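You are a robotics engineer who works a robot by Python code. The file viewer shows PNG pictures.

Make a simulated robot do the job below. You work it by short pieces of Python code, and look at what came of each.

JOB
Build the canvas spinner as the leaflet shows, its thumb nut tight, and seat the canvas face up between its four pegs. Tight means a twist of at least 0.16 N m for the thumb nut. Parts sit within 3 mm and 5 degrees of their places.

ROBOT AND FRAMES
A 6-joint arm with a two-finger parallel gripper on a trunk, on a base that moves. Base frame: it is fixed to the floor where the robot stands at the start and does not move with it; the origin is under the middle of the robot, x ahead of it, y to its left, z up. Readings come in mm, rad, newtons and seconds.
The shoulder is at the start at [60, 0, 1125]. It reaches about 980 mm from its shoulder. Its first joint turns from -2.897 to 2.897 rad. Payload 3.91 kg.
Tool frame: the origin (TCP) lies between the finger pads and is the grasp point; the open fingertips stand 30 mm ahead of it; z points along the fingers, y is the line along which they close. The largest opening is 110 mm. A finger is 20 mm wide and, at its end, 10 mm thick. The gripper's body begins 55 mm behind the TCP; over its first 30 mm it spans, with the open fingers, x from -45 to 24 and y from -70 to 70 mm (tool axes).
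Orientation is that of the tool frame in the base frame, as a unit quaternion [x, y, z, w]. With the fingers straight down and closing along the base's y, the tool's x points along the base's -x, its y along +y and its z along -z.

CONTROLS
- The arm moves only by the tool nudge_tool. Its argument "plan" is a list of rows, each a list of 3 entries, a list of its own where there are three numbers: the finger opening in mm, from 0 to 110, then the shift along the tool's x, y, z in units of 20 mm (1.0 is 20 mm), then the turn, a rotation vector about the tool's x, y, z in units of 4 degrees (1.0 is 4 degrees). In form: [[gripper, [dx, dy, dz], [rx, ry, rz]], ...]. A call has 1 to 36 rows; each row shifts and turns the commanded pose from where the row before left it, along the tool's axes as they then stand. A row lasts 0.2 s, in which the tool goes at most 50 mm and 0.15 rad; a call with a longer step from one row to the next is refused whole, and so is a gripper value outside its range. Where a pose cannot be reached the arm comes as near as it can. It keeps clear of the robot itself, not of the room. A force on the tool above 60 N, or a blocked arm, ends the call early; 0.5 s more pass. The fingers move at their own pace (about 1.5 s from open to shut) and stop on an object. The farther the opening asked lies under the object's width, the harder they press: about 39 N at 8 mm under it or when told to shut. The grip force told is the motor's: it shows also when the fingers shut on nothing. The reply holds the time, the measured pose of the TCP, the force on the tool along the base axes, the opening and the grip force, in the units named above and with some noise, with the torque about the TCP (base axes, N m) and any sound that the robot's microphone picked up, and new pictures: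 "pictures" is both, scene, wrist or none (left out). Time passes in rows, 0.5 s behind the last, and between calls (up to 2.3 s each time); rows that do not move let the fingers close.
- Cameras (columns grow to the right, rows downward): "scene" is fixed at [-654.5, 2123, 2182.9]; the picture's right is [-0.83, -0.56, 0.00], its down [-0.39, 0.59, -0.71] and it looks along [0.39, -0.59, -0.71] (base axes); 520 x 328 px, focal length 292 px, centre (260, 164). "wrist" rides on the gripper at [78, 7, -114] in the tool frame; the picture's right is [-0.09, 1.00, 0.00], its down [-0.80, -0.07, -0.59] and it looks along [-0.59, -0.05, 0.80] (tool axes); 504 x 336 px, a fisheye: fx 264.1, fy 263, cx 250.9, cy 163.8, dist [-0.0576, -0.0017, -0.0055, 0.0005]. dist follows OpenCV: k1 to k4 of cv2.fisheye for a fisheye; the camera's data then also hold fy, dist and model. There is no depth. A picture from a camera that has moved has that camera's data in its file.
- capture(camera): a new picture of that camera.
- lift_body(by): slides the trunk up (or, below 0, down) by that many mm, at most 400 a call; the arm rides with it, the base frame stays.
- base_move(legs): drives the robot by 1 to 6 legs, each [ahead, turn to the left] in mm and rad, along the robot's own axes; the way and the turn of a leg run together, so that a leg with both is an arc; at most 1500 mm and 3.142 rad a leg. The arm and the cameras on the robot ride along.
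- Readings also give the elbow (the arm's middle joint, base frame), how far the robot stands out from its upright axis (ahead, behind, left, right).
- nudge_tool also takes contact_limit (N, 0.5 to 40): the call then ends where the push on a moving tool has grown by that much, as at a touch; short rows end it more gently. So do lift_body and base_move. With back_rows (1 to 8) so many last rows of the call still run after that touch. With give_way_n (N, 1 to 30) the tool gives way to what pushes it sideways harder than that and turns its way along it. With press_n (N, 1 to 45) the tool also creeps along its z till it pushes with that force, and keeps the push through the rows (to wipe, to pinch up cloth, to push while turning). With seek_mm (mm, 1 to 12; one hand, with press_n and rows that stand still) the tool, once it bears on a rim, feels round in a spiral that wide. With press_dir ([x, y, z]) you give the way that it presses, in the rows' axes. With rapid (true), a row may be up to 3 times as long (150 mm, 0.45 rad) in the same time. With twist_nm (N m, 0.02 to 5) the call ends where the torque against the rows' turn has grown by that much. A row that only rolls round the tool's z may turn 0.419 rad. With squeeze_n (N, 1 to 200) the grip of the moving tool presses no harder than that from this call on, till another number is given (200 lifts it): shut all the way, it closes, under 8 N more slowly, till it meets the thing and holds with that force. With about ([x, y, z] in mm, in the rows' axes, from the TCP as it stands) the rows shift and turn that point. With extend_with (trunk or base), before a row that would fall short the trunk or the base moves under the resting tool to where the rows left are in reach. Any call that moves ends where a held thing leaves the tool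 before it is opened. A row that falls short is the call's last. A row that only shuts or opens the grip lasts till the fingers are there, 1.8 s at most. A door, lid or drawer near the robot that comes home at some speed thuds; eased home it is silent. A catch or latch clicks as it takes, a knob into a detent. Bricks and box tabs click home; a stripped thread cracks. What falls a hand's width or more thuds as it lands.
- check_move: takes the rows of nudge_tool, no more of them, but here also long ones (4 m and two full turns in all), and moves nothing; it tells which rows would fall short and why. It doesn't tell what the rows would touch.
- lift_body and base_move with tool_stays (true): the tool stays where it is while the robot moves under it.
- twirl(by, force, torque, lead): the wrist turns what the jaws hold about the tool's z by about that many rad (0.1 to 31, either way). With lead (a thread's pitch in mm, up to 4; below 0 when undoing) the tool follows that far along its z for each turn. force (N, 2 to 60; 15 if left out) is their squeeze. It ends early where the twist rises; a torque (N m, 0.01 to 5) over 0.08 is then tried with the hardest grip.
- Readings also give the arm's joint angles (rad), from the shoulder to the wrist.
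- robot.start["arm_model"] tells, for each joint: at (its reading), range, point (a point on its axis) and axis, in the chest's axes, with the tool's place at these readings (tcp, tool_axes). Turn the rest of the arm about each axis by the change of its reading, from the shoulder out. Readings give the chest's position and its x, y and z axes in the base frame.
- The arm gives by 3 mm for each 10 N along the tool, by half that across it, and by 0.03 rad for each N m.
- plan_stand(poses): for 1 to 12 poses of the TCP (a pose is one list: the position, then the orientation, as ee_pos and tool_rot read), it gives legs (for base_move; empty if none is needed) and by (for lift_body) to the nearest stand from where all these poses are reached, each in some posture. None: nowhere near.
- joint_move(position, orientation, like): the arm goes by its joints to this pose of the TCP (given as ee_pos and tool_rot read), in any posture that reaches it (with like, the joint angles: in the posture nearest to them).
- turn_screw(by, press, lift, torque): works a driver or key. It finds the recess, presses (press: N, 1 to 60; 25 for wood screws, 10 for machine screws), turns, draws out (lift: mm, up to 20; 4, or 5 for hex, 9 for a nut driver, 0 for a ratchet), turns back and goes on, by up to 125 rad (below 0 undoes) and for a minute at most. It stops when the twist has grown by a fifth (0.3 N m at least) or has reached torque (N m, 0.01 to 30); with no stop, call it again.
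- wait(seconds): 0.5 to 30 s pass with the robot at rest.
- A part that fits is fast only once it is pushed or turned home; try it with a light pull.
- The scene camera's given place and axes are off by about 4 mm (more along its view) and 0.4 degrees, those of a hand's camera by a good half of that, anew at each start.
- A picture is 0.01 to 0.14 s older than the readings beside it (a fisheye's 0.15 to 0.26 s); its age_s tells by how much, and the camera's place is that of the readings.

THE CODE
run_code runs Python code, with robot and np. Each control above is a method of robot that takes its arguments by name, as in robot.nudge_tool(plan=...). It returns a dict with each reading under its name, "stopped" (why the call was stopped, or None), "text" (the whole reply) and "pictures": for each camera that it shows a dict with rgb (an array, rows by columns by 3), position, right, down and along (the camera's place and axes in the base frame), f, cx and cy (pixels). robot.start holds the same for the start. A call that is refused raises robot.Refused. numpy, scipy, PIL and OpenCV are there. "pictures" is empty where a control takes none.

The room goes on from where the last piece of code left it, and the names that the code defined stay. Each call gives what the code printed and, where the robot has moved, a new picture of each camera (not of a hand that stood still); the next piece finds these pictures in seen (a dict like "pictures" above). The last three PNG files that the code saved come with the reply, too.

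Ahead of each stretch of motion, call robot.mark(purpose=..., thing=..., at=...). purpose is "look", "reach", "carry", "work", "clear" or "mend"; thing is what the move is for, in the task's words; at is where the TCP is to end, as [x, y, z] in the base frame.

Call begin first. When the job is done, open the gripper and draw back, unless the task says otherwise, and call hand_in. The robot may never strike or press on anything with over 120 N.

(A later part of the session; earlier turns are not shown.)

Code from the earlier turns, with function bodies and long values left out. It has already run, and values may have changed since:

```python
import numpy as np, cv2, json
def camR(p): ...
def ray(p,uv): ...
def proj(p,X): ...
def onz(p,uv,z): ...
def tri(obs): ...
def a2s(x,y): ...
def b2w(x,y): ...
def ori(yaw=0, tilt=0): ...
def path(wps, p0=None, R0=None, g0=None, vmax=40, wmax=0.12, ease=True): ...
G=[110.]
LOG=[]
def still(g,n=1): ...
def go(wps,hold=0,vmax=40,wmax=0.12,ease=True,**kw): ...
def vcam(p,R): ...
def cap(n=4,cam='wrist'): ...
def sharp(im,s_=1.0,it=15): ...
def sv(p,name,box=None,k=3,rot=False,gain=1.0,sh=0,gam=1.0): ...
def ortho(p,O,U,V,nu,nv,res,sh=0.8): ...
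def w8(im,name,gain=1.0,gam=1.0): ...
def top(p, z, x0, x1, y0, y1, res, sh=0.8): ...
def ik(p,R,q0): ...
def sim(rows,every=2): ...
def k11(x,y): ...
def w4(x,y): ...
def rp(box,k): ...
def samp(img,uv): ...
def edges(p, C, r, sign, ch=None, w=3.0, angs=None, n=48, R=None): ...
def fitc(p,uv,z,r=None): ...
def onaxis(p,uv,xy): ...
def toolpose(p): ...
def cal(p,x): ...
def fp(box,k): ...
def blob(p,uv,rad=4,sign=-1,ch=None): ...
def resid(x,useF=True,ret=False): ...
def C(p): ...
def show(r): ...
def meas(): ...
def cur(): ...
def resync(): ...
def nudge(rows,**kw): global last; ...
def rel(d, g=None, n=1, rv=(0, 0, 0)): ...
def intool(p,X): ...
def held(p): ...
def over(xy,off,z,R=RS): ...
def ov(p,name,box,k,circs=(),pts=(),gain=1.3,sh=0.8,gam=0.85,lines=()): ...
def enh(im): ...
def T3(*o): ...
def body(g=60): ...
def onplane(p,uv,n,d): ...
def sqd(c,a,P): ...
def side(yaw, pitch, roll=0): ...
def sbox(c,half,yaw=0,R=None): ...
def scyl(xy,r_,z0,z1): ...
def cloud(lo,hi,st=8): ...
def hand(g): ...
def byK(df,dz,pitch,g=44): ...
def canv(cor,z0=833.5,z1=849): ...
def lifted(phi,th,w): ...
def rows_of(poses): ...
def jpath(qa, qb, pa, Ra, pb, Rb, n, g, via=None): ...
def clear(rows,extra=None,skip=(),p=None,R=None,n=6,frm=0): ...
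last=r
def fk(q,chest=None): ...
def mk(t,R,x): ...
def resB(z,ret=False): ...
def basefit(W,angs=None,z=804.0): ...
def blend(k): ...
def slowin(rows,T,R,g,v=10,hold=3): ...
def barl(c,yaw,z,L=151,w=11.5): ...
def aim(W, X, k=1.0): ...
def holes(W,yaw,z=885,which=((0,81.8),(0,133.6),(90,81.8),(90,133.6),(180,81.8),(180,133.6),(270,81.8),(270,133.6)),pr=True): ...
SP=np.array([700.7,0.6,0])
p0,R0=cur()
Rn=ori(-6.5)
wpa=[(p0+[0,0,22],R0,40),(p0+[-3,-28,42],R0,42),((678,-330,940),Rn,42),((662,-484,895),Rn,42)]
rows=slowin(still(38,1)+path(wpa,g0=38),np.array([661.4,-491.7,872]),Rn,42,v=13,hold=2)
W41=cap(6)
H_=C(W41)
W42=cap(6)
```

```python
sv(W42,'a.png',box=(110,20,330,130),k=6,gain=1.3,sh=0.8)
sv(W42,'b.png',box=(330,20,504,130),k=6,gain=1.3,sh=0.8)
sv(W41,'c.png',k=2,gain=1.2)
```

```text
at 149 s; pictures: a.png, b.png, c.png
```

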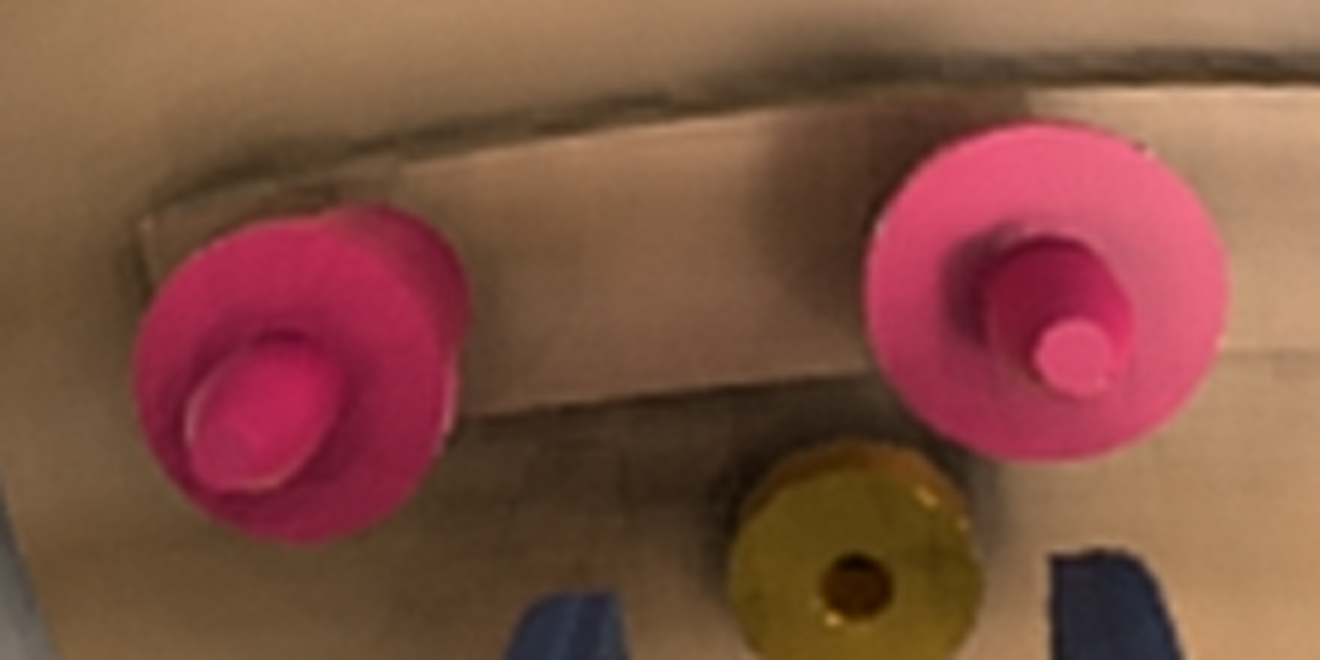

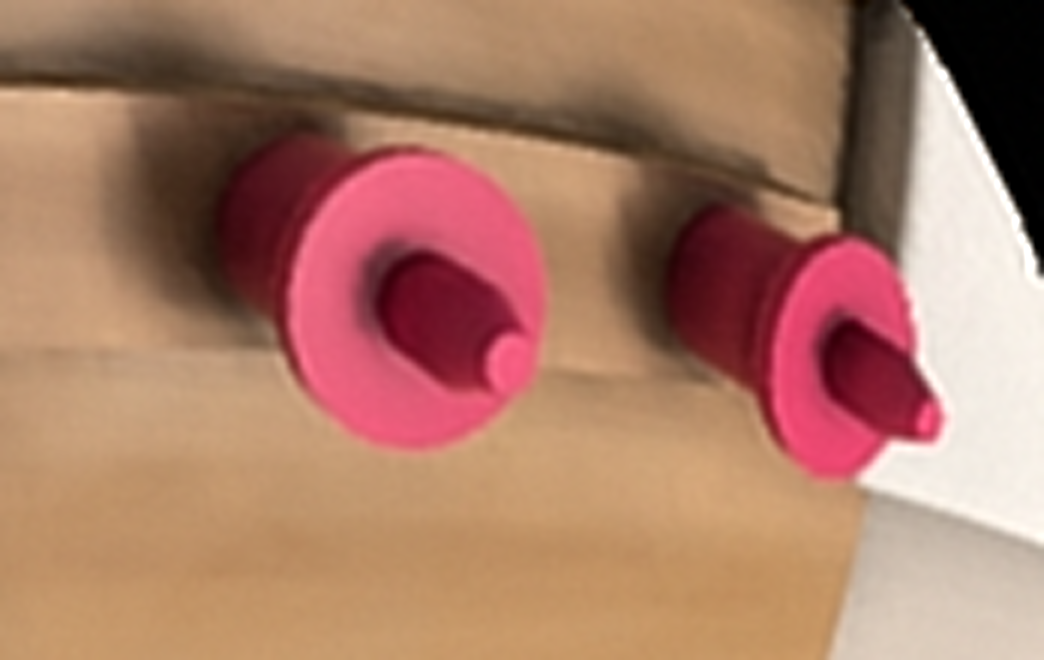

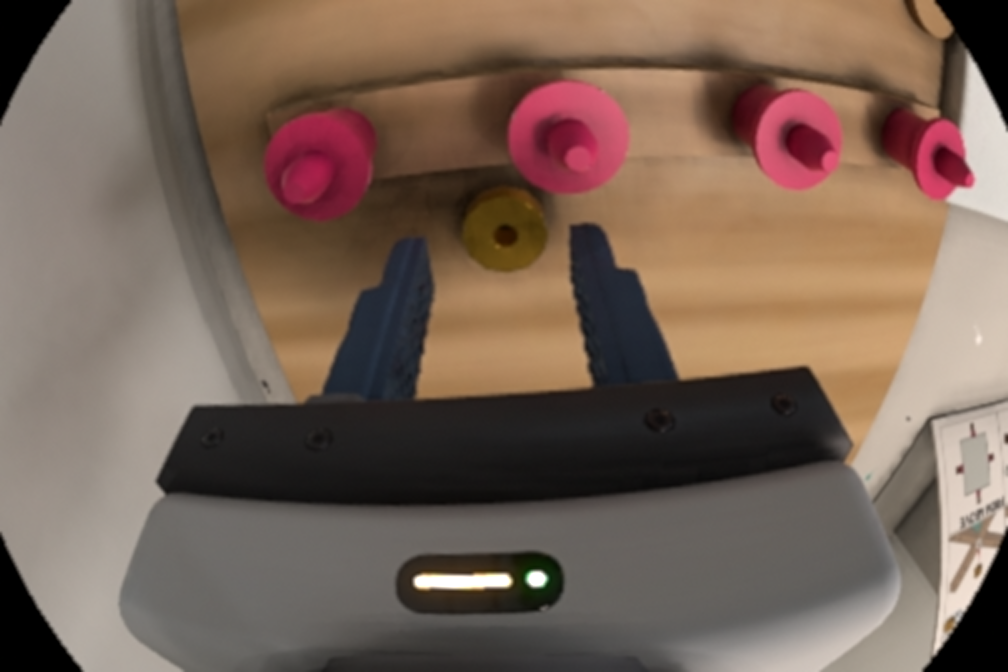

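```python
robot.mark(purpose='reach',thing='thumb nut',at=[661.6,-490.7,843])
rows=path([((662.2,-490.7,843),Rn,42)],vmax=12,ease=False)+still(42,2)
clear(rows)
nudge(rows,contact_limit=8)
W43=cap(6)
print(toolpose(W43)[0], toolpose(W43)[1].as_euler('xyz',degrees=True))
Wc=C(W43)
E=edges(Wc,(661.6,-490.7,822),4.2,1,w=2.5,n=32); print(fitc(Wc,E,822))
ov(Wc,'b.png',(180,90,320,230),6,circs=[((661.6,-490.7,822),14.75),((661.6,-490.7,822),4.2)])
```

```text
clear: [(('finger', 'board'), (3.4, 4)), (('finger', 'nut'), (5.9, 2)), (('finger', 'table'), (13.0, 2)), (('finger', 'rack'), (20.3, 1)), (('finger', 'peg3'), (20.4, 0)), (('finger', 'peg4'), (24.0, 1))]
{'stopped': None, 't': 150.7, 'ee_pos': [660.0, -491.5, 843.0], 'contact_force': [0.0, -0.9, -0.4], 'wrist_torque': [-0.02, 0.02, -0.02], 'width': 42.2, 'grasp_force': 0.0, 'joint angles': [0.567, 0.813, 0.0, 1.918, -0.009, 0.407, -0.592]}
  > mean force: [0.14, -0.11, -0.39]
  meas [ 659.18 -490.87  843.05] meas-cmd [-3.02 -0.17  0.05] [-0.3  -0.08  0.03]
[ 658.36 -490.23  843.09] [-179.76    0.2   173.48]
[ 660.84 -490.58    4.14    0.12]
at 151 s; pictures: scene, wrist, b.png
```

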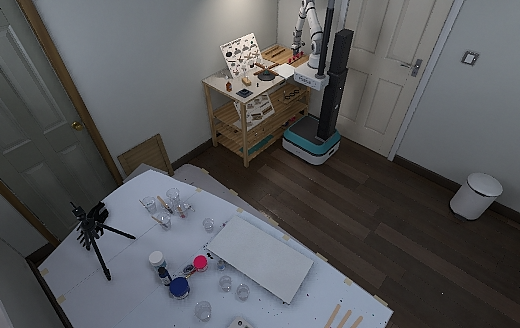

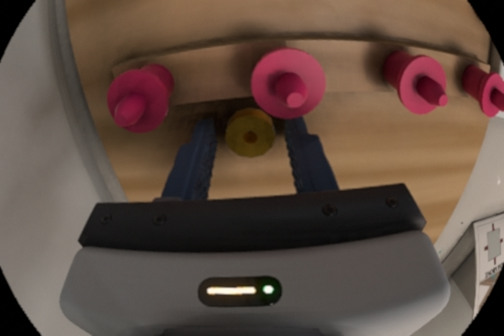

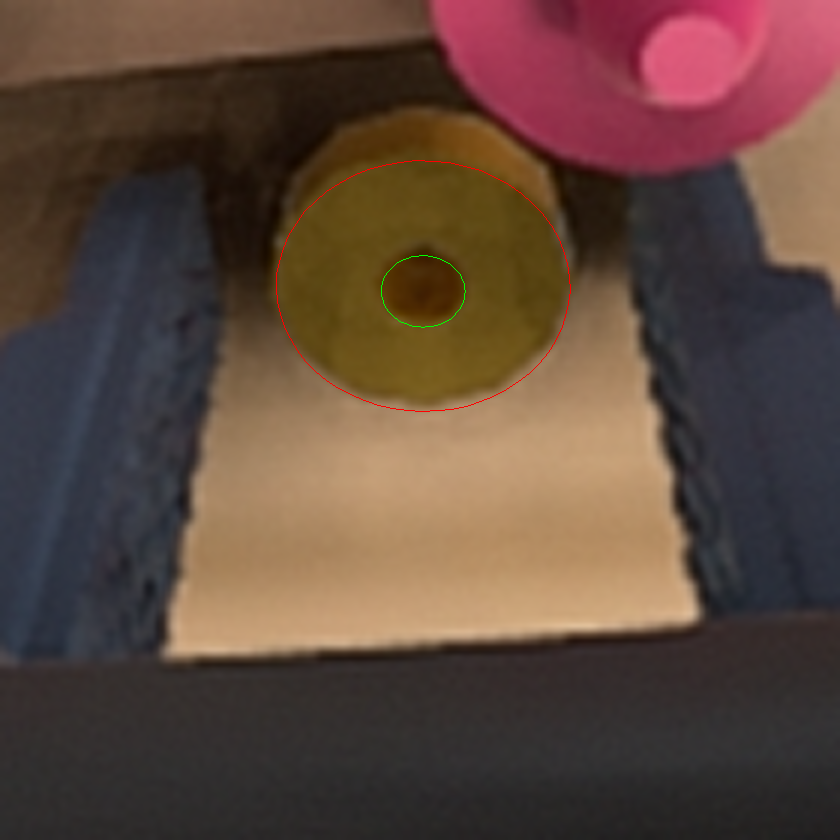

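```python
print(intool(W43,(660.84,-490.58,822)))
d=np.array([660.8,-490.58,0])-np.r_[toolpose(W43)[0][:2],0]
print(d)
rows=rel(d,42,1)+still(42,2)
nudge(rows)
W44=cap(6); Wc=C(W44)
E=edges(Wc,(660.8,-490.6,822),4.2,1,w=2.5,n=32); f=fitc(Wc,E,822); print(f, intool(W44,(f[0],f[1],822)), toolpose(W44)[0])
```

```text
[-2.43  0.03 21.1 ]
[ 2.44 -0.35  0.  ]
{'stopped': None, 't': 151.4, 'ee_pos': [663.9, -490.7, 843.0], 'contact_force': [-0.4, 0.6, 0.1], 'wrist_torque': [0.0, -0.01, 0.0], 'width': 42.2, 'grasp_force': 0.2, 'joint angles': [0.562, 0.815, 0.0, 1.909, -0.009, 0.414, -0.586]}
  > mean force: [-0.12, 0.33, 0.03]
  meas [ 663.12 -490.12  843.21] meas-cmd [-1.51  0.92  0.21] [-0.35  0.    0.07]
[ 661.56 -490.04    4.15    0.2 ] [ 0.75 -0.45 21.42] [ 662.34 -489.55  843.42]
at 151 s; pictures: scene, wrist
```

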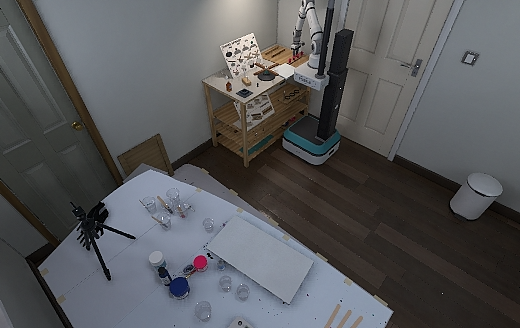

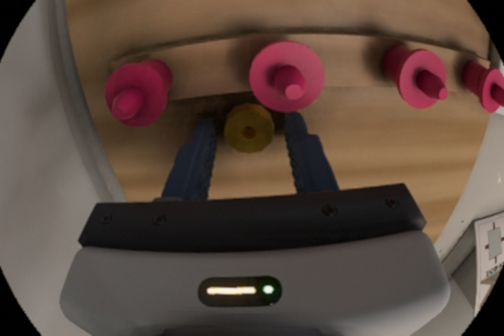

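```python
rows=rel((-1.2,-0.3,0),42,1)+still(0,1)
nudge(rows,squeeze_n=15)
W45=cap(6); Wc=C(W45)
E=edges(Wc,(661.2,-490.3,822),4.2,1,w=2.5,n=32); f=fitc(Wc,E,822); print(f, intool(W45,(f[0],f[1],822)), toolpose(W45)[0])
ov(Wc,'b.png',(180,90,320,230),6,circs=[((f[0],f[1],822),14.75),((f[0],f[1],822),4.2)])
```

```text
{'stopped': None, 't': 152.9, 'ee_pos': [661.4, -492.1, 841.9], 'contact_force': [0.2, 0.8, -1.0], 'wrist_torque': [0.0, -0.01, -0.03], 'width': 29.5, 'grasp_force': 15.1, 'joint angles': [0.564, 0.817, 0.0, 1.908, -0.009, 0.414, -0.579]}
  meas [ 662.34 -491.96  842.91] meas-cmd [-1.09 -0.61 -0.09] [-0.27 -0.05 -0.53]
[ 663.25 -491.53    4.02    0.28] [ 0.13  0.39 21.92] [ 663.28 -491.81  843.92]
at 153 s; pictures: scene, wrist, b.png
```

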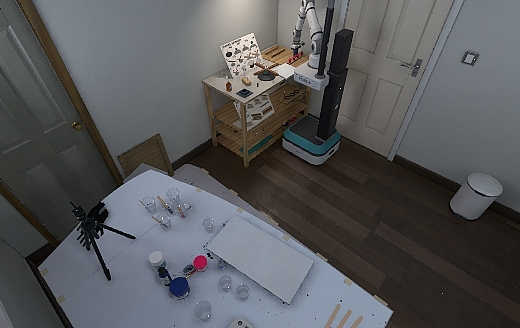

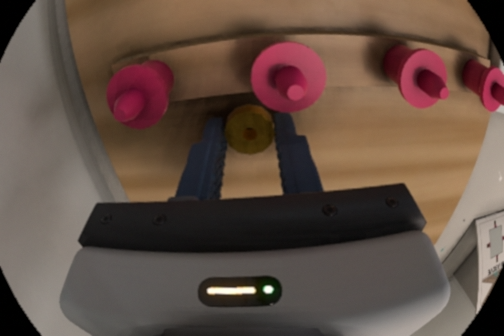

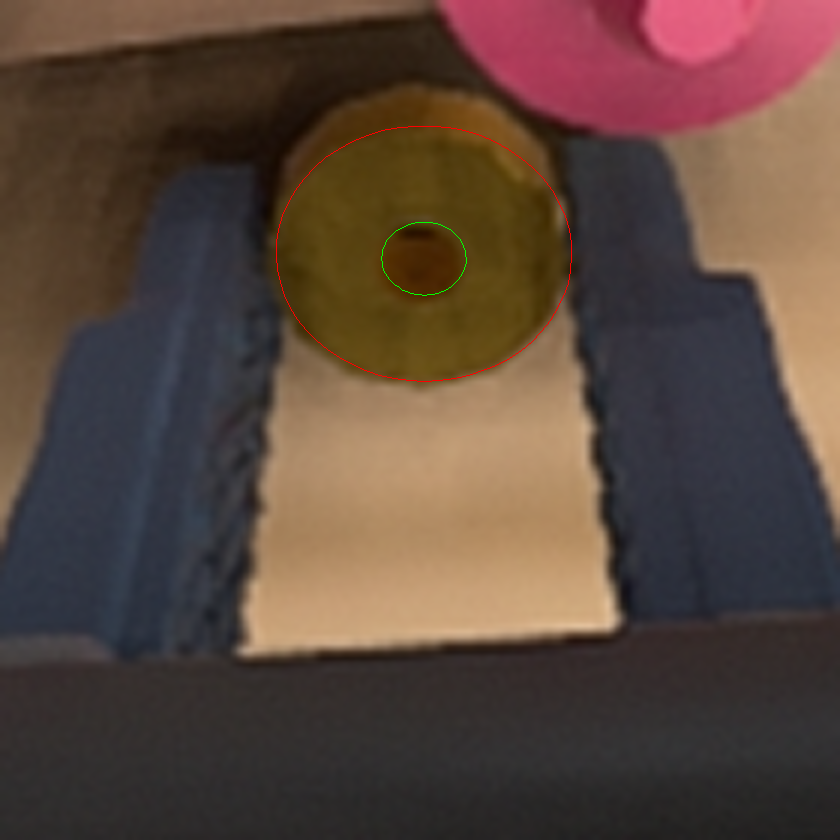

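```python
NUT=np.array([-0.3,-0.2,21.6])
T=np.array([SP[0],SP[1],950.]); print(SP)
robot.mark(purpose='carry',thing='thumb nut',at=[float(SP[0]),float(SP[1]),941])
p=cur()[0]
rows=path([(p+[1,0,45],Rn,0),(np.array([672,-440,940]),Rn,0),(np.array([696,-80,965]),Rn,0),(T+[0,-4,4],Rn,0)],vmax=38)
rows=slowin(rows,T,Rn,0,v=6,hold=3)
nutc=np.array([[15*np.cos(a),15*np.sin(a),z] for a in np.linspace(0,6.28,16) for z in (21.6,33.6)])
clear(rows,extra=nutc,skip=('nut','board','table'))
sim(rows,4); print(len(rows))
```

```text
[700.7   0.6   0. ]
clear: [(('held', 'spindle'), (11.9, 20)), (('finger', 'spindle'), (14.8, 17)), (('held', 'rack'), (16.9, 0)), (('held', 'peg3'), (20.9, 0)), (('finger', 'rack'), (21.9, 0)), (('finger', 'peg3'), (22.3, 0))]
0 [ 664. -491.  857.] [0.56, 0.79, 1.91, 0.0, 0.44, -0.6]
4 [ 675. -414.  945.] [0.42, 0.55, 2.05, 0.0, 0.54, -0.46]
8 [ 685. -271.  959.] [0.12, 0.44, 2.2, 0.0, 0.5, -0.15]
12 [ 694. -117.  965.] [-0.26, 0.43, 2.21, -0.0, 0.51, 0.23]
16 [701.  -3. 954.] [-0.51, 0.5, 2.1, -0.0, 0.53, 0.48]
20 [701.   1. 950.] [-0.52, 0.51, 2.1, -0.0, 0.53, 0.49]
21
at 153 s; pictures: none, as the robot has not moved
```

```python
nudge(rows)
W46=cap(6); Wc=C(W46)
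print(toolpose(W46)[0], toolpose(W46)[1].as_euler('xyz',degrees=True))
print(basefit(W46))
try: print(holes(W46,-14.3))
except Exception as e: print(e)
sv(W46,'a.png',k=2,gain=1.2)
ov(Wc,'b.png',(180,70,320,210),6,circs=[((SP[0],SP[1],909),4),((SP[0],SP[1],894.5),10)])
```

```text
{'stopped': None, 't': 157.2, 'ee_pos': [704.1, -1.2, 949.6], 'contact_force': [0.5, 0.7, 0.4], 'wrist_torque': [-0.01, -0.02, 0.01], 'width': 29.5, 'grasp_force': 14.3, 'joint angles': [-0.517, 0.515, 0.0, 2.091, -0.009, 0.539, 0.499]}
  > mean force: [-0.04, 0.2, -0.41]
  meas [703.9   -0.6  950.04] meas-cmd [ 3.2  -1.2   0.04] [-0.19 -0.09 -0.46]
[703.69  -0.01 950.49] [-179.88    0.2   173.08]
(array([703.04,   0.5 ,  86.8 ,   0.12]), 31)
0 81.8 [780.76 -19.75   3.97   0.1 ]
90 81.8 [721.62  80.34   4.11   0.07]
90 133.6 [734.45 130.78   4.03   0.08]
270 81.8 [681.06 -78.41   4.1    0.06]
270 133.6 [ 668.21 -128.53    3.98    0.1 ]
cross [701.34   0.95] -14.36 scale 1.0018 res 0.38 5
(array([701.34,   0.95]), np.float64(-14.36403950360269))
at 157 s; pictures: scene, wrist, a.png, b.png
```

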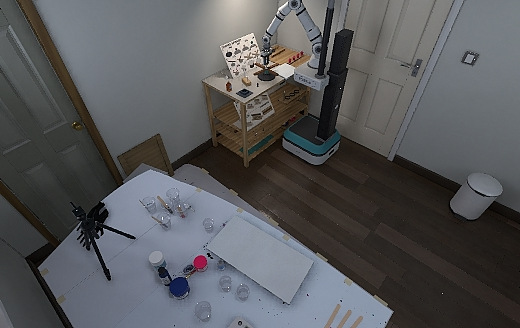

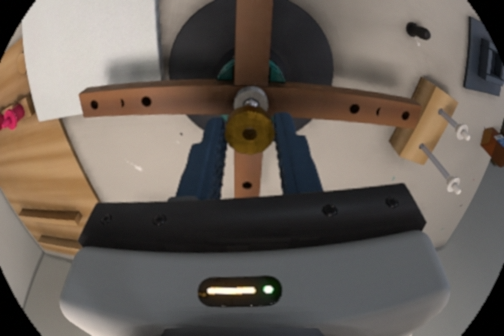

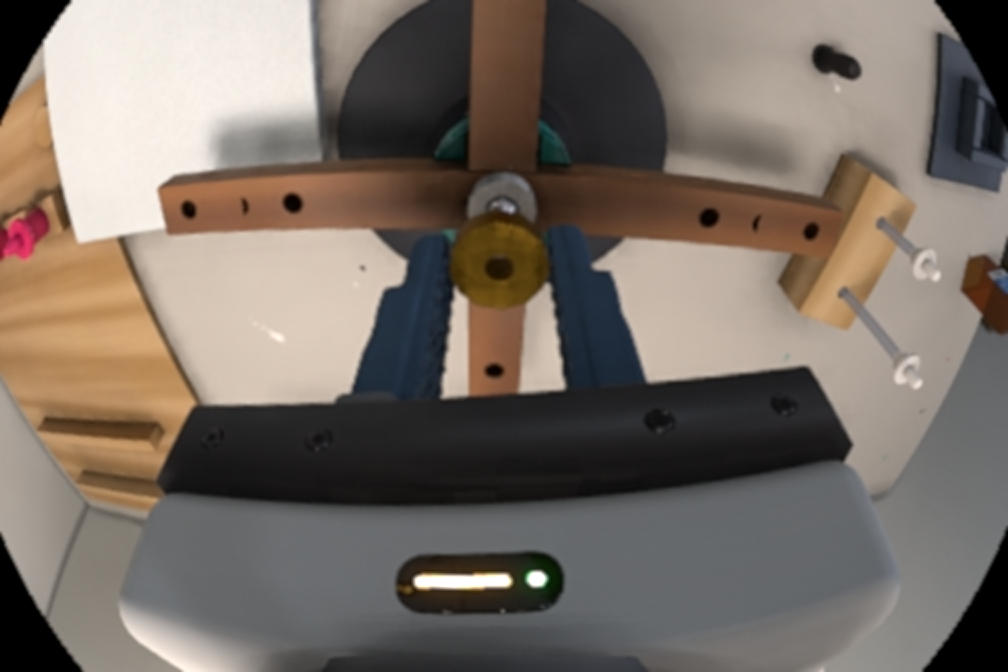

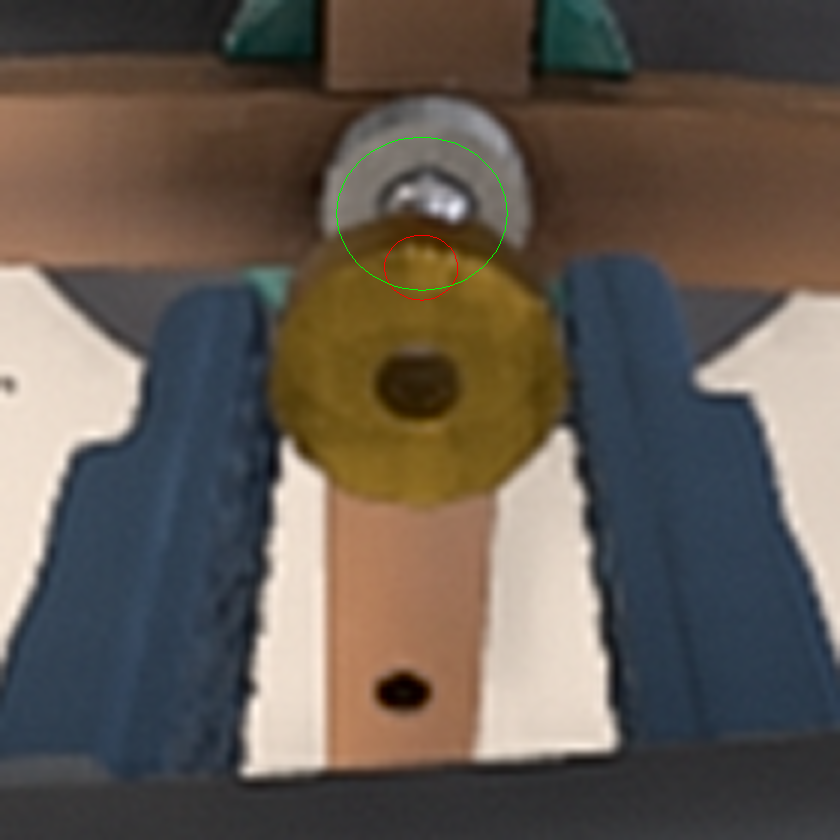

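```python
t,R=toolpose(W46)
zt=t[2]-21.6
E=edges(Wc,(t[0],t[1],zt),4.2,1,w=2.5,n=32); f=fitc(Wc,E,zt); print(f, intool(W46,(f[0],f[1],zt)))
E=edges(Wc,(t[0],t[1],zt),14.8,1,w=2.5,angs=np.arange(-55,56,5)); f2=fitc(Wc,E,zt,r=14.9); print(f2, intool(W46,(f2[0],f2[1],zt)))
E=edges(Wc,(701.3,0.9,894.5),12,-1,w=2.5,angs=np.r_[np.arange(85,120,5),np.arange(240,276,5)]); print(onz(Wc,E,894.5)[:,:2].round(1))
for X in [(701.34,0.95,909)]: print(intool(W46,X))
ov(Wc,'b.png',(210,80,290,160),11,circs=[((f[0],f[1],zt),4.2),((f[0],f[1],zt),14.9),((701.34,0.95,894.5),12),((701.34,0.95,894.5),4)])
```

```text
[704.28  -0.38   4.1    0.25] [-0.55 -0.25 21.6 ]
[704.03  -0.64  14.9    0.41] [-0.34 -0.54 21.6 ]
[[702.4  13.2]
 [701.3  13.2]
 [700.2  13.3]
 [699.1  13.3]
 [698.   13.3]
 [696.8  13.3]
 [695.6  13.2]
 [695.2  -9.7]
 [696.1 -10.2]
 [697.1 -10.5]
 [698.2 -10.8]
 [699.2 -11. ]
 [700.2 -11.2]
 [701.3 -11.3]
 [702.5 -12.9]]
[ 2.6   0.76 41.48]
at 157 s; pictures: b.png
```

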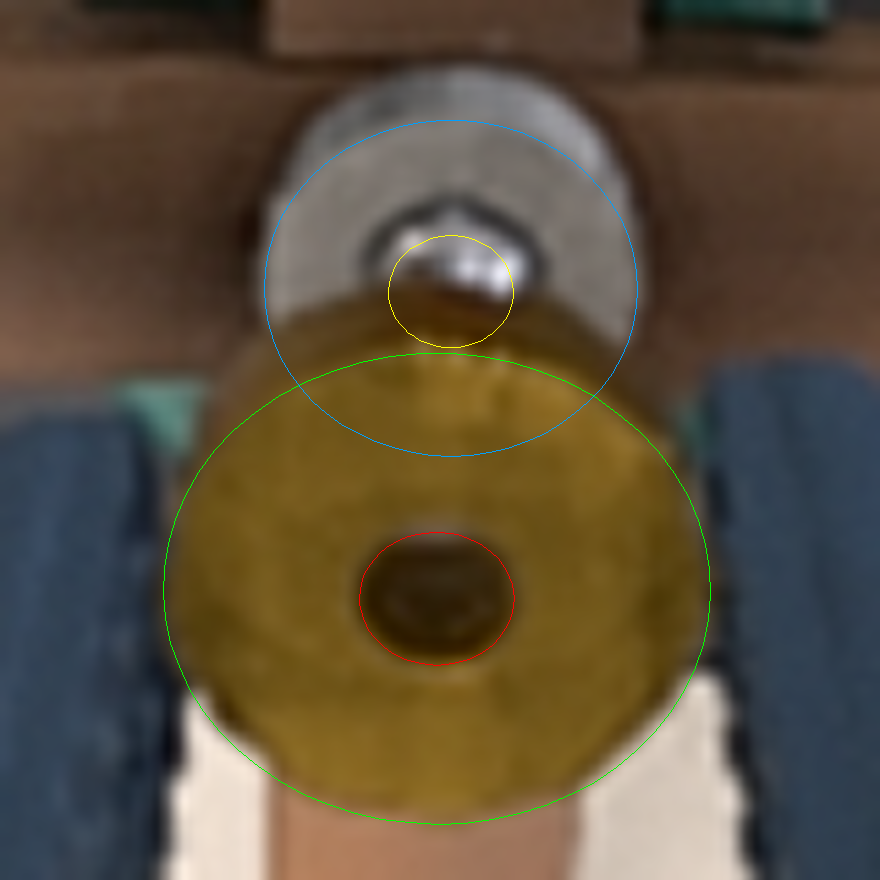

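```python
rows=rel((-1.6,1.0,-5),0,2)+still(0,2)
nudge(rows,contact_limit=5)
W47=cap(6); Wc=C(W47)
print(toolpose(W47)[0], toolpose(W47)[1].as_euler('xyz',degrees=True))
c,yw=holes(W47,-14.3,pr=False); print(basefit(W47)); print(intool(W47,(c[0],c[1],909)))
```

```text
{'stopped': None, 't': 158.2, 'ee_pos': [701.3, 2.7, 944.4], 'contact_force': [0.3, 0.7, 0.2], 'wrist_torque': [0.0, 0.0, 0.0], 'width': 29.5, 'grasp_force': 15.4, 'joint angles': [-0.525, 0.524, 0.0, 2.096, -0.009, 0.524, 0.508]}
  > mean force: [0.36, -0.04, -0.62]
  meas [700.82   2.04 944.89] meas-cmd [ 1.72  0.44 -0.11] [-0.26 -0.03 -0.46]
[700.35   1.38 945.37] [-179.71    0.1   173.08]
cross [701.11  -0.67] -14.27 scale 1.0035 res 0.11 4
(array([702.48,  -1.32,  86.8 ,   0.13]), 32)
[-0.94 -1.76 36.38]
at 158 s; pictures: scene, wrist
```

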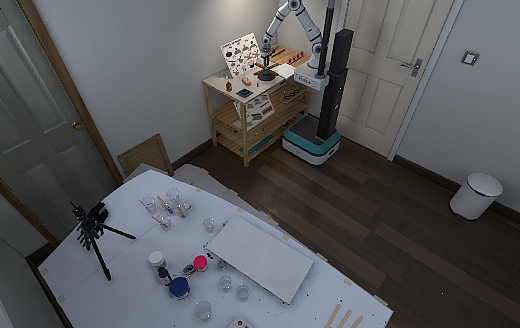

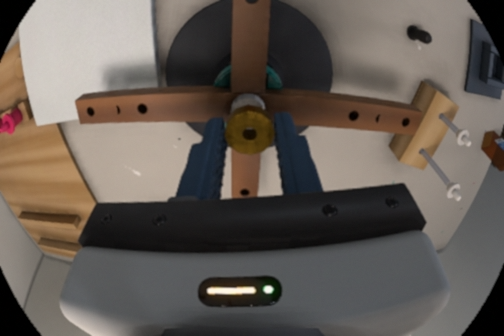

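```python
rows=rel((0.7,-1.1,-0.5),0,1)+still(0,1)+rel((0,0,-7),0,7)
nudge(rows,contact_limit=3)
W48=cap(6); Wc=C(W48)
print(toolpose(W48)[0], toolpose(W48)[1].as_euler('xyz',degrees=True))
c,yw=holes(W48,-14.3,pr=False); print(basefit(W48)); print(intool(W48,(c[0],c[1],909)))
print(last['text'])
sv(W48,'b.png',box=(210,80,290,160),k=11,gain=1.4,sh=0.8)
```

```text
{'stopped': None, 't': 160.5, 'ee_pos': [701.0, 0.4, 937.6], 'contact_force': [0.5, 0.7, -1.3], 'wrist_torque': [-0.04, -0.05, 0.01], 'width': 29.5, 'grasp_force': 14.8, 'joint angles': [-0.522, 0.539, 0.0, 2.1, -0.009, 0.504, 0.504]}
  meas [701.49   0.28 937.15] meas-cmd [ 1.69 -0.22 -0.35] [-0.25 -0.   -0.56]
[701.99   0.17 936.7 ] [-179.73    0.05  172.88]
cross [701.65   0.06] -14.45 scale 0.9965 res 0.06 4
(array([703.41,  -0.58,  86.56,   0.14]), 30)
[ 0.35 -0.02 27.7 ]
t: 160.5
ee_pos: [701.0, 0.4, 937.6]
tool_rot: [0.061, 0.998, -0.002, 0.0]
contact_force: [0.5, 0.7, -1.3]
wrist_torque: [-0.04, -0.05, 0.01]
width: 29.5
grasp_force: 14.8
joint angles: [-0.522, 0.539, 0.0, 2.1, -0.009, 0.504, 0.504]
elbow: [504.4, -76.1, 1448.5]
joints allow a turn about the tool's z of: [2.443, -3.491]
trunk travel left (down, up): [-550.0, 60.0]
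robot x, y, heading: [222.9, -156.1, -0.146]
stands out: [509.0, 260.0, 280.0, 263.0]
chest position: [224.0, -153.7, 1125.6]
chest axes: [[0.989, -0.1476, -0.0002], [0.1476, 0.989, -0.0001], [0.0002, 0.0, 1.0]]
at 161 s; pictures: scene, wrist, b.png
```

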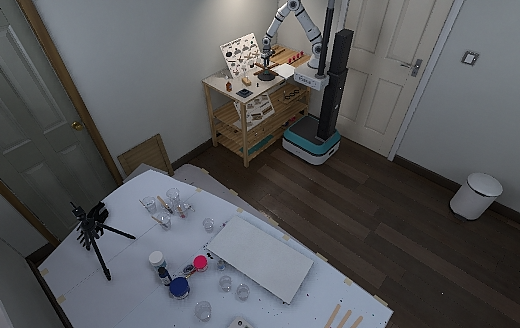

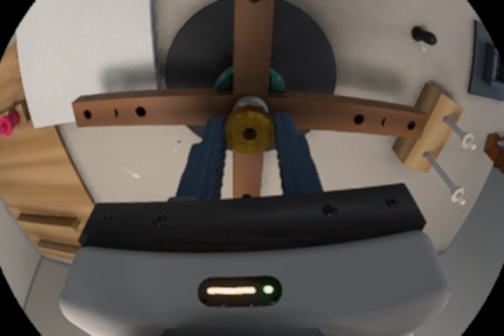

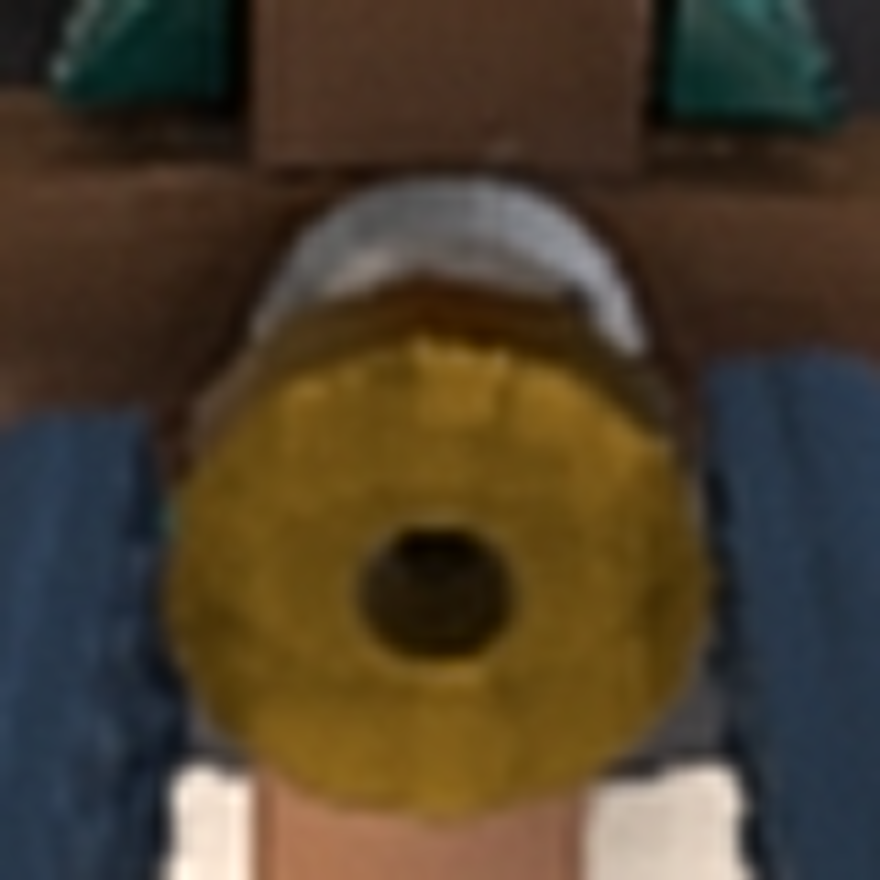

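```python
rows=rel((0,0,-10),0,10)
nudge(rows,contact_limit=3)
W49=cap(6); Wc=C(W49)
print(toolpose(W49)[0], toolpose(W49)[1].as_euler('xyz',degrees=True))
c,yw=holes(W49,-14.3,pr=False); print(intool(W49,(c[0],c[1],909)))
print(last['text'])
sv(W49,'b.png',box=(210,80,290,160),k=11,gain=1.4,sh=0.8)
```

```text
{'stopped': "stopped in row 4: the force on the tool changed by as much as was asked; the commanded pose now lies on the row's line, as far along as the tool got", 't': 161.9, 'ee_pos': [700.6, 0.3, 935.2], 'contact_force': [2.6, 0.3, 1.9], 'wrist_torque': [0.03, -0.05, -0.01], 'width': 29.5, 'grasp_force': 15.1, 'joint angles': [-0.522, 0.545, 0.0, 2.101, -0.009, 0.494, 0.504]}
  > stopped in row 4: the force on the tool changed by as much as was asked; the commanded pose now lies on the row's line, as far along as the tool got
  meas [700.23   0.93 934.75] meas-cmd [0.43 0.43 7.25] [-0.14 -0.08 -0.54]
[699.86   1.56 934.3 ] [-179.86    0.06  172.91]
cross [699.82   1.5 ] -14.43 scale 1.0011 res 0.12 4
[ 0.05  0.   25.3 ]
t: 161.9
ee_pos: [700.6, 0.3, 935.2]
tool_rot: [0.061, 0.998, -0.001, 0.001]
contact_force: [2.6, 0.3, 1.9]
wrist_torque: [0.03, -0.05, -0.01]
width: 29.5
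grasp_force: 15.1
joint angles: [-0.522, 0.545, 0.0, 2.101, -0.009, 0.494, 0.504]
elbow: [507.1, -75.7, 1447.4]
joints allow a turn about the tool's z of: [2.443, -3.491]
trunk travel left (down, up): [-550.0, 60.0]
robot x, y, heading: [222.9, -156.1, -0.146]
stands out: [509.0, 260.0, 280.0, 263.0]
chest position: [224.2, -153.7, 1125.7]
chest axes: [[0.989, -0.1476, -0.0003], [0.1476, 0.989, -0.0001], [0.0003, 0.0001, 1.0]]
stopped in row 4: the force on the tool changed by as much as was asked; the commanded pose now lies on the row's line, as far along as the tool got
at 162 s; pictures: scene, wrist, b.png
```

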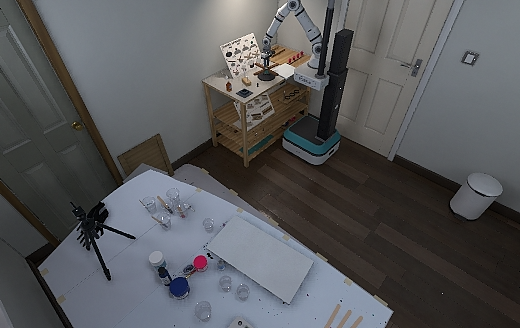

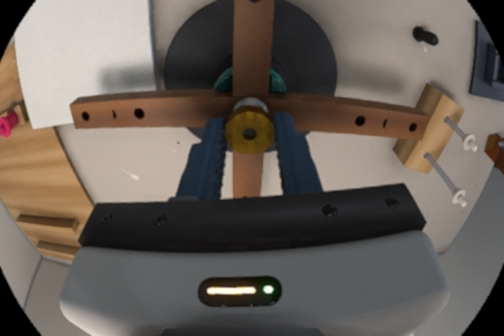

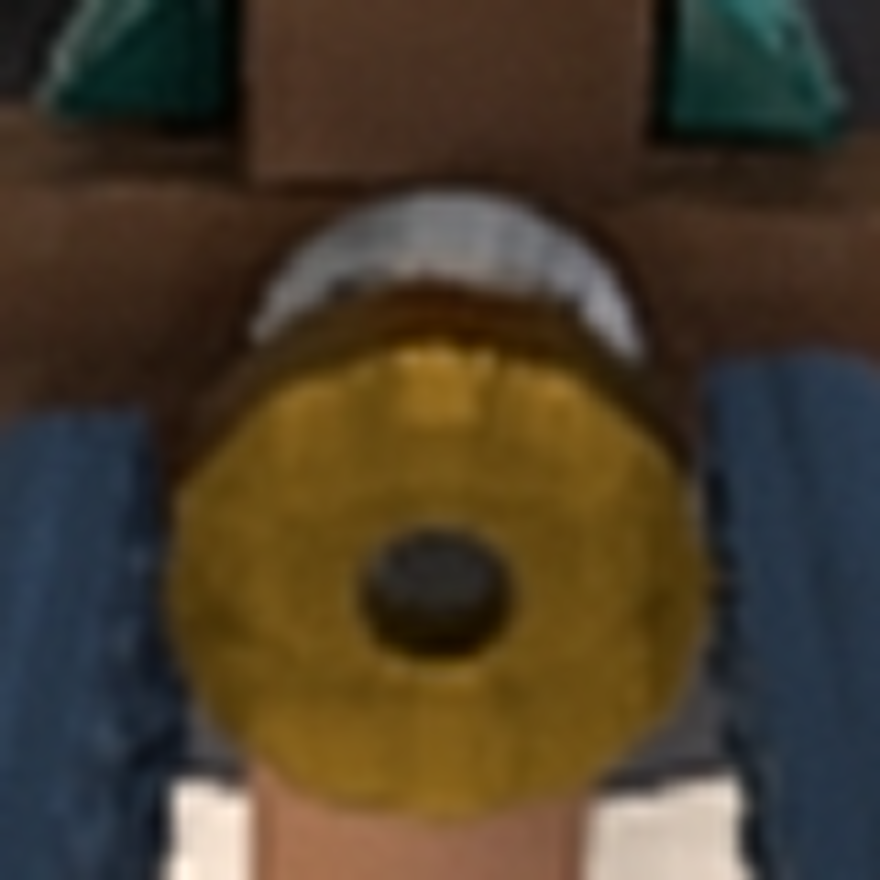

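```python
robot.mark(purpose='work',thing='thumb nut',at=[700.6,0.5,928.5])
r=robot.twirl(by=12.6,force=15,torque=0.24,lead=1.25); last=r; LOG.append(r); print(r['text']); resync(); G[0]=r['width']
W50=cap(6); Wc=C(W50)
print(toolpose(W50)[0], toolpose(W50)[1].as_euler('xyz',degrees=True))
sv(W50,'a.png',k=2,gain=1.2)
sv(W50,'b.png',box=(210,80,290,160),k=11,gain=1.4,sh=0.8)
```

```text
t: 210.0
ee_pos: [699.1, 1.7, 932.3]
tool_rot: [0.081, 0.997, -0.004, -0.003]
contact_force: [0.3, -0.2, -0.5]
mean force: [-0.31, 0.23, -0.07]
wrist_torque: [-0.02, -0.04, -0.02]
width: 45.5
grasp_force: 0.0
joint angles: [-0.522, 0.553, 0.0, 2.098, -0.009, 0.501, 0.543]
elbow: [508.4, -76.1, 1444.8]
trunk travel left (down, up): [-550.0, 60.0]
robot x, y, heading: [222.9, -156.1, -0.146]
stands out: [510.0, 260.0, 281.0, 263.0]
chest position: [223.9, -153.7, 1125.6]
chest axes: [[0.989, -0.1476, -0.0001], [0.1476, 0.989, -0.0001], [0.0001, 0.0, 1.0]]
fingers rolled: 12.601
strokes: 6
[699.08   1.55 931.84] [-179.51   -0.25  170.82]
at 210 s; pictures: scene, wrist, a.png, b.png
```

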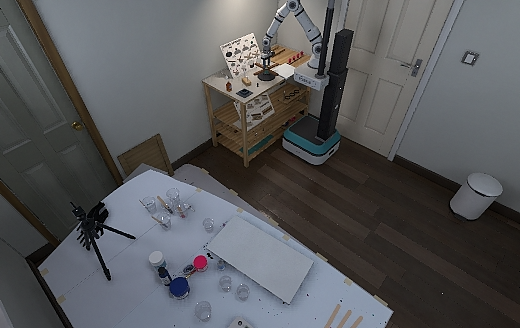

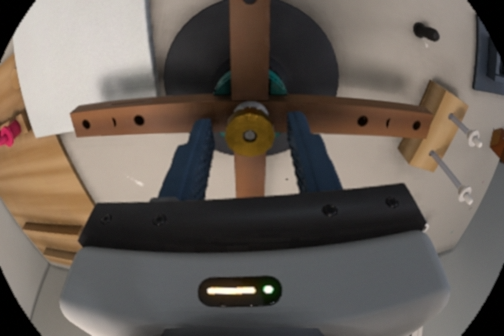

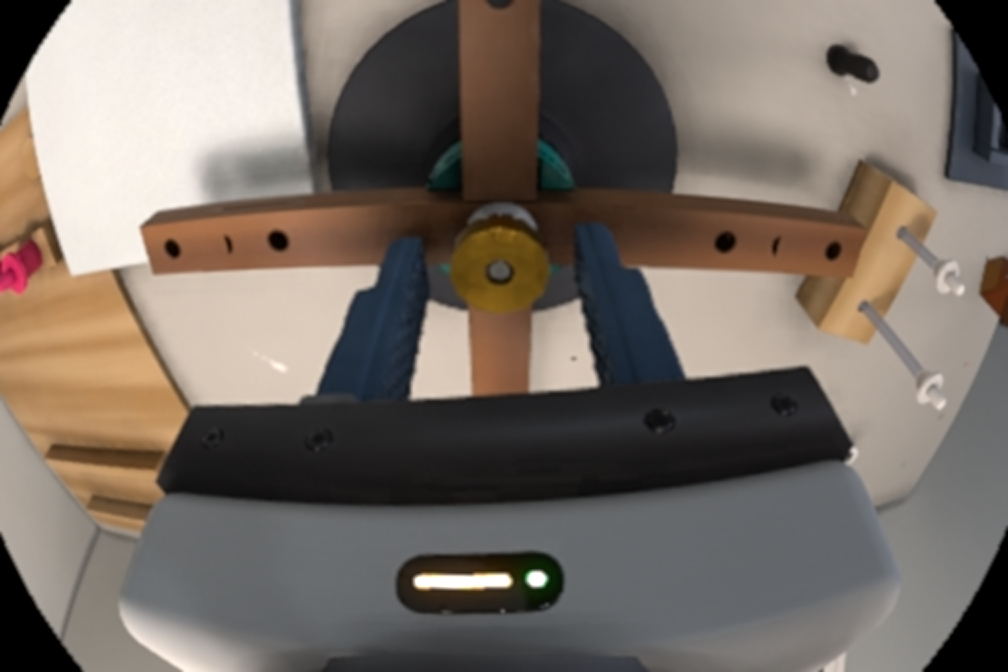

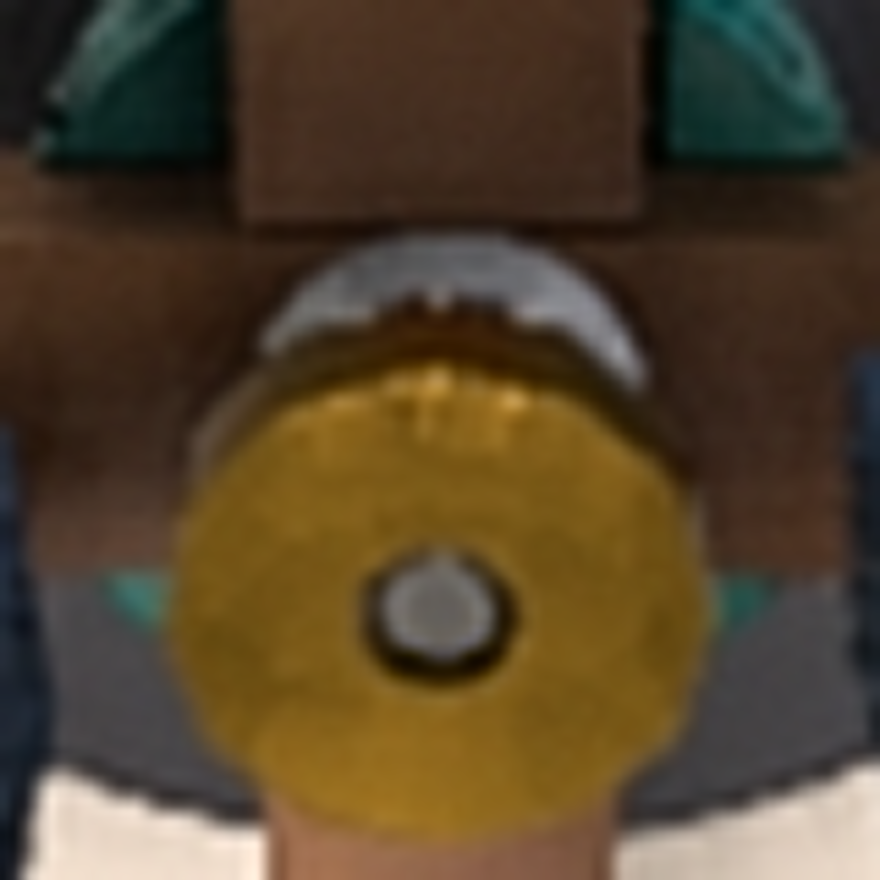

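```python
c,yw=holes(W50,-14.3,pr=False); print(intool(W50,(c[0],c[1],909)), basefit(W50))
for z in (909,910,911,912,913):
    E=edges(Wc,(c[0],c[1],z),14.8,-1,ch=(1,0.3,-1.3),w=3,angs=np.arange(-75,76,5)); f2=fitc(Wc,E,z); print(z,f2)
```

```text
cross [700.28   0.98] -14.34 scale 1.0054 res 0.11 4
[-1.38 -0.17 22.84] (array([702.08,   0.24,  87.16,   0.14]), 34)
909 [701.1    0.6   15.15   0.18]
910 [700.53   0.76  15.05   0.2 ]
911 [699.96   0.92  14.96   0.21]
912 [699.41   1.08  14.84   0.21]
913 [698.86   1.24  14.73   0.22]
at 210 s; pictures: none, as the robot has not moved
```

```python
nudge(rel((1.0,0,0),last['width'],1))
r=robot.twirl(by=31,force=15,torque=0.24,lead=1.25); last=r; LOG.append(r); print(r['text']); resync(); G[0]=r['width']
W51=cap(6); Wc=C(W51)
print(toolpose(W51)[0], toolpose(W51)[1].as_euler('xyz',degrees=True))
sv(W51,'a.png',k=2,gain=1.2)
sv(W51,'b.png',box=(210,80,290,160),k=11,gain=1.4,sh=0.8)
```

```text
{'stopped': None, 't': 210.5, 'ee_pos': [701.2, -1.2, 931.9], 'contact_force': [-0.2, -0.3, 0.4], 'wrist_torque': [0.03, -0.03, -0.02], 'width': 45.5, 'grasp_force': 0.0, 'joint angles': [-0.52, 0.552, 0.0, 2.096, -0.009, 0.503, 0.541]}
  meas [700.87  -0.54 932.34] meas-cmd [ 0.78 -2.16  0.27] [0.03 0.01 0.02]
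t: 271.0
ee_pos: [700.2, 0.4, 928.4]
tool_rot: [0.516, 0.857, -0.01, -0.001]
contact_force: [0.2, -0.1, -0.3]
mean force: [-0.22, -0.06, 0.43]
wrist_torque: [0.0, -0.01, 0.04]
width: 45.7
grasp_force: 0.1
joint angles: [-0.525, 0.564, 0.0, 2.093, -0.017, 0.501, 1.475]
elbow: [508.4, -71.2, 1444.2]
trunk travel left (down, up): [-550.0, 60.0]
robot x, y, heading: [222.9, -156.1, -0.146]
stands out: [510.0, 260.0, 318.0, 263.0]
chest position: [223.9, -153.7, 1125.6]
chest axes: [[0.989, -0.1476, -0.0001], [0.1476, 0.989, -0.0001], [0.0001, 0.0, 1.0]]
fingers rolled: 14.434
strokes: 7
stopped: the twist at the wrist rose to the torque asked for
[699.16   2.79 928.39] [-179.02    0.42  117.99]
at 271 s; pictures: scene, wrist, a.png, b.png
```

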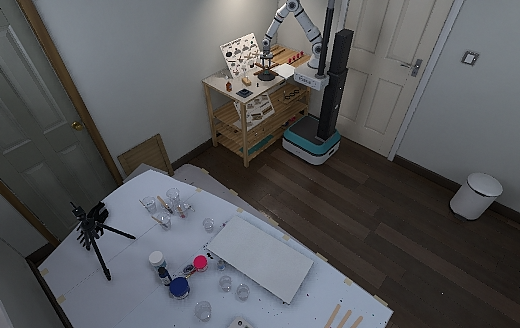

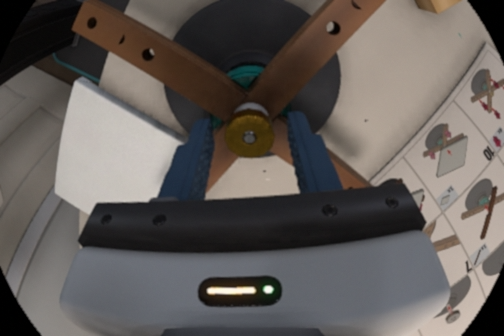

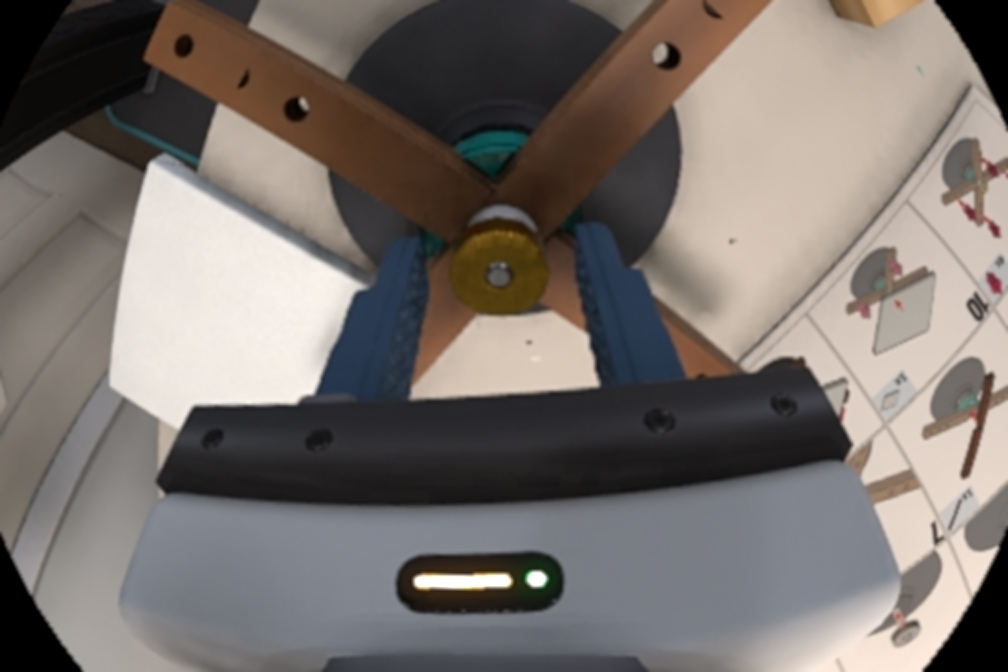

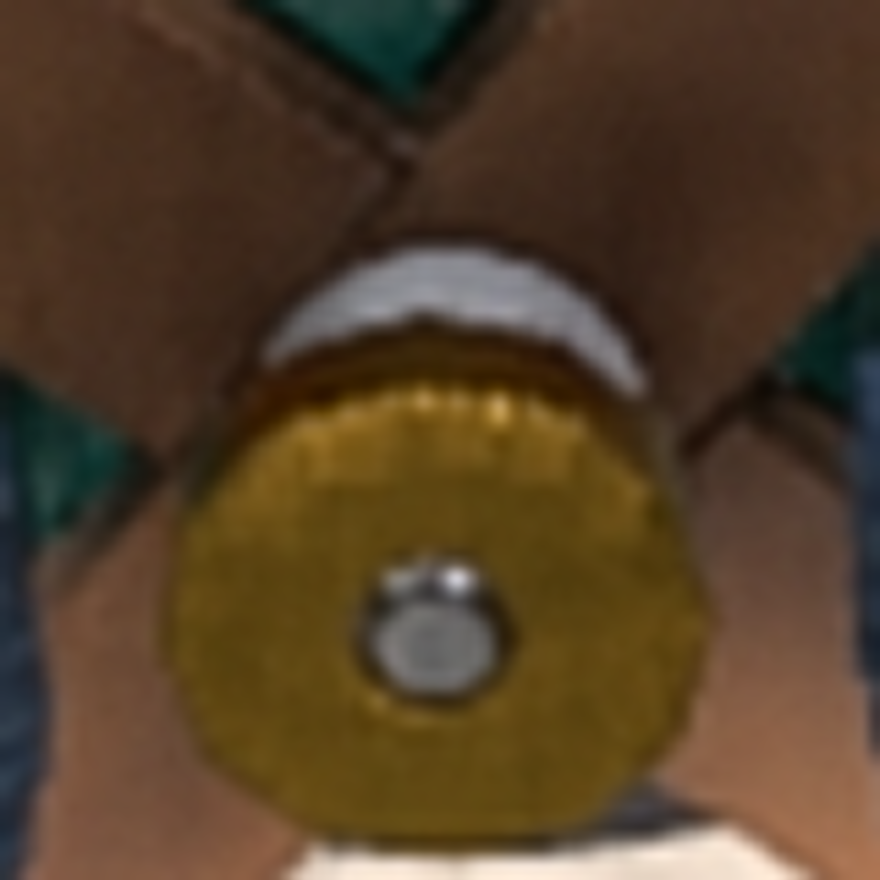

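```python
c,yw=holes(W51,-14.3,pr=True); print(intool(W51,(c[0],c[1],909)), basefit(W51))
for z in (905,906,907,908,909):
    E=edges(Wc,(c[0],c[1],z),14.8,-1,ch=(1,0.3,-1.3),w=3,angs=np.arange(-75,76,5)-62); f2=fitc(Wc,E,z); print(z,f2)
def armpt(a,d,z=885,c=None,yaw=None):
    return np.array([c[0]+d*np.cos(np.radians(yaw+a)),c[1]+d*np.sin(np.radians(yaw+a)),z])
ov(Wc,'a.png',(70,0,190,80),10,circs=[(armpt(180,d,885,c,yw),4.15) for d in (81.8,107.7,133.6)],gain=1.6)
ov(Wc,'b.png',(300,0,400,60),11,circs=[(armpt(90,d,885,c,yw),4.15) for d in (81.8,107.7,133.6)],gain=1.6)
sv(W51,'c.png',box=(370,50,504,290),k=5,gain=1.2,sh=0.8,rot=True)
```

```text
0 81.8 [781.21 -20.25   4.79   1.15]
90 81.8 [721.57  80.89   3.32   0.88]
180 81.8 [619.51  20.63   3.93   0.48]
180 133.6 [569.26  33.92   4.21   0.08]
cross [700.7   0.6] -14.22 scale 1.015 res 0.0 1
[-2.52  0.66 19.4 ] (array([699.78,  -1.04,  87.31,   0.13]), 32)
905 [700.06  -1.27  14.64   0.25]
906 [699.83  -0.77  14.5    0.25]
907 [699.62  -0.22  14.39   0.25]
908 [699.4    0.35  14.28   0.24]
909 [699.2    1.01  14.26   0.23]
at 271 s; pictures: a.png, b.png, c.png
```

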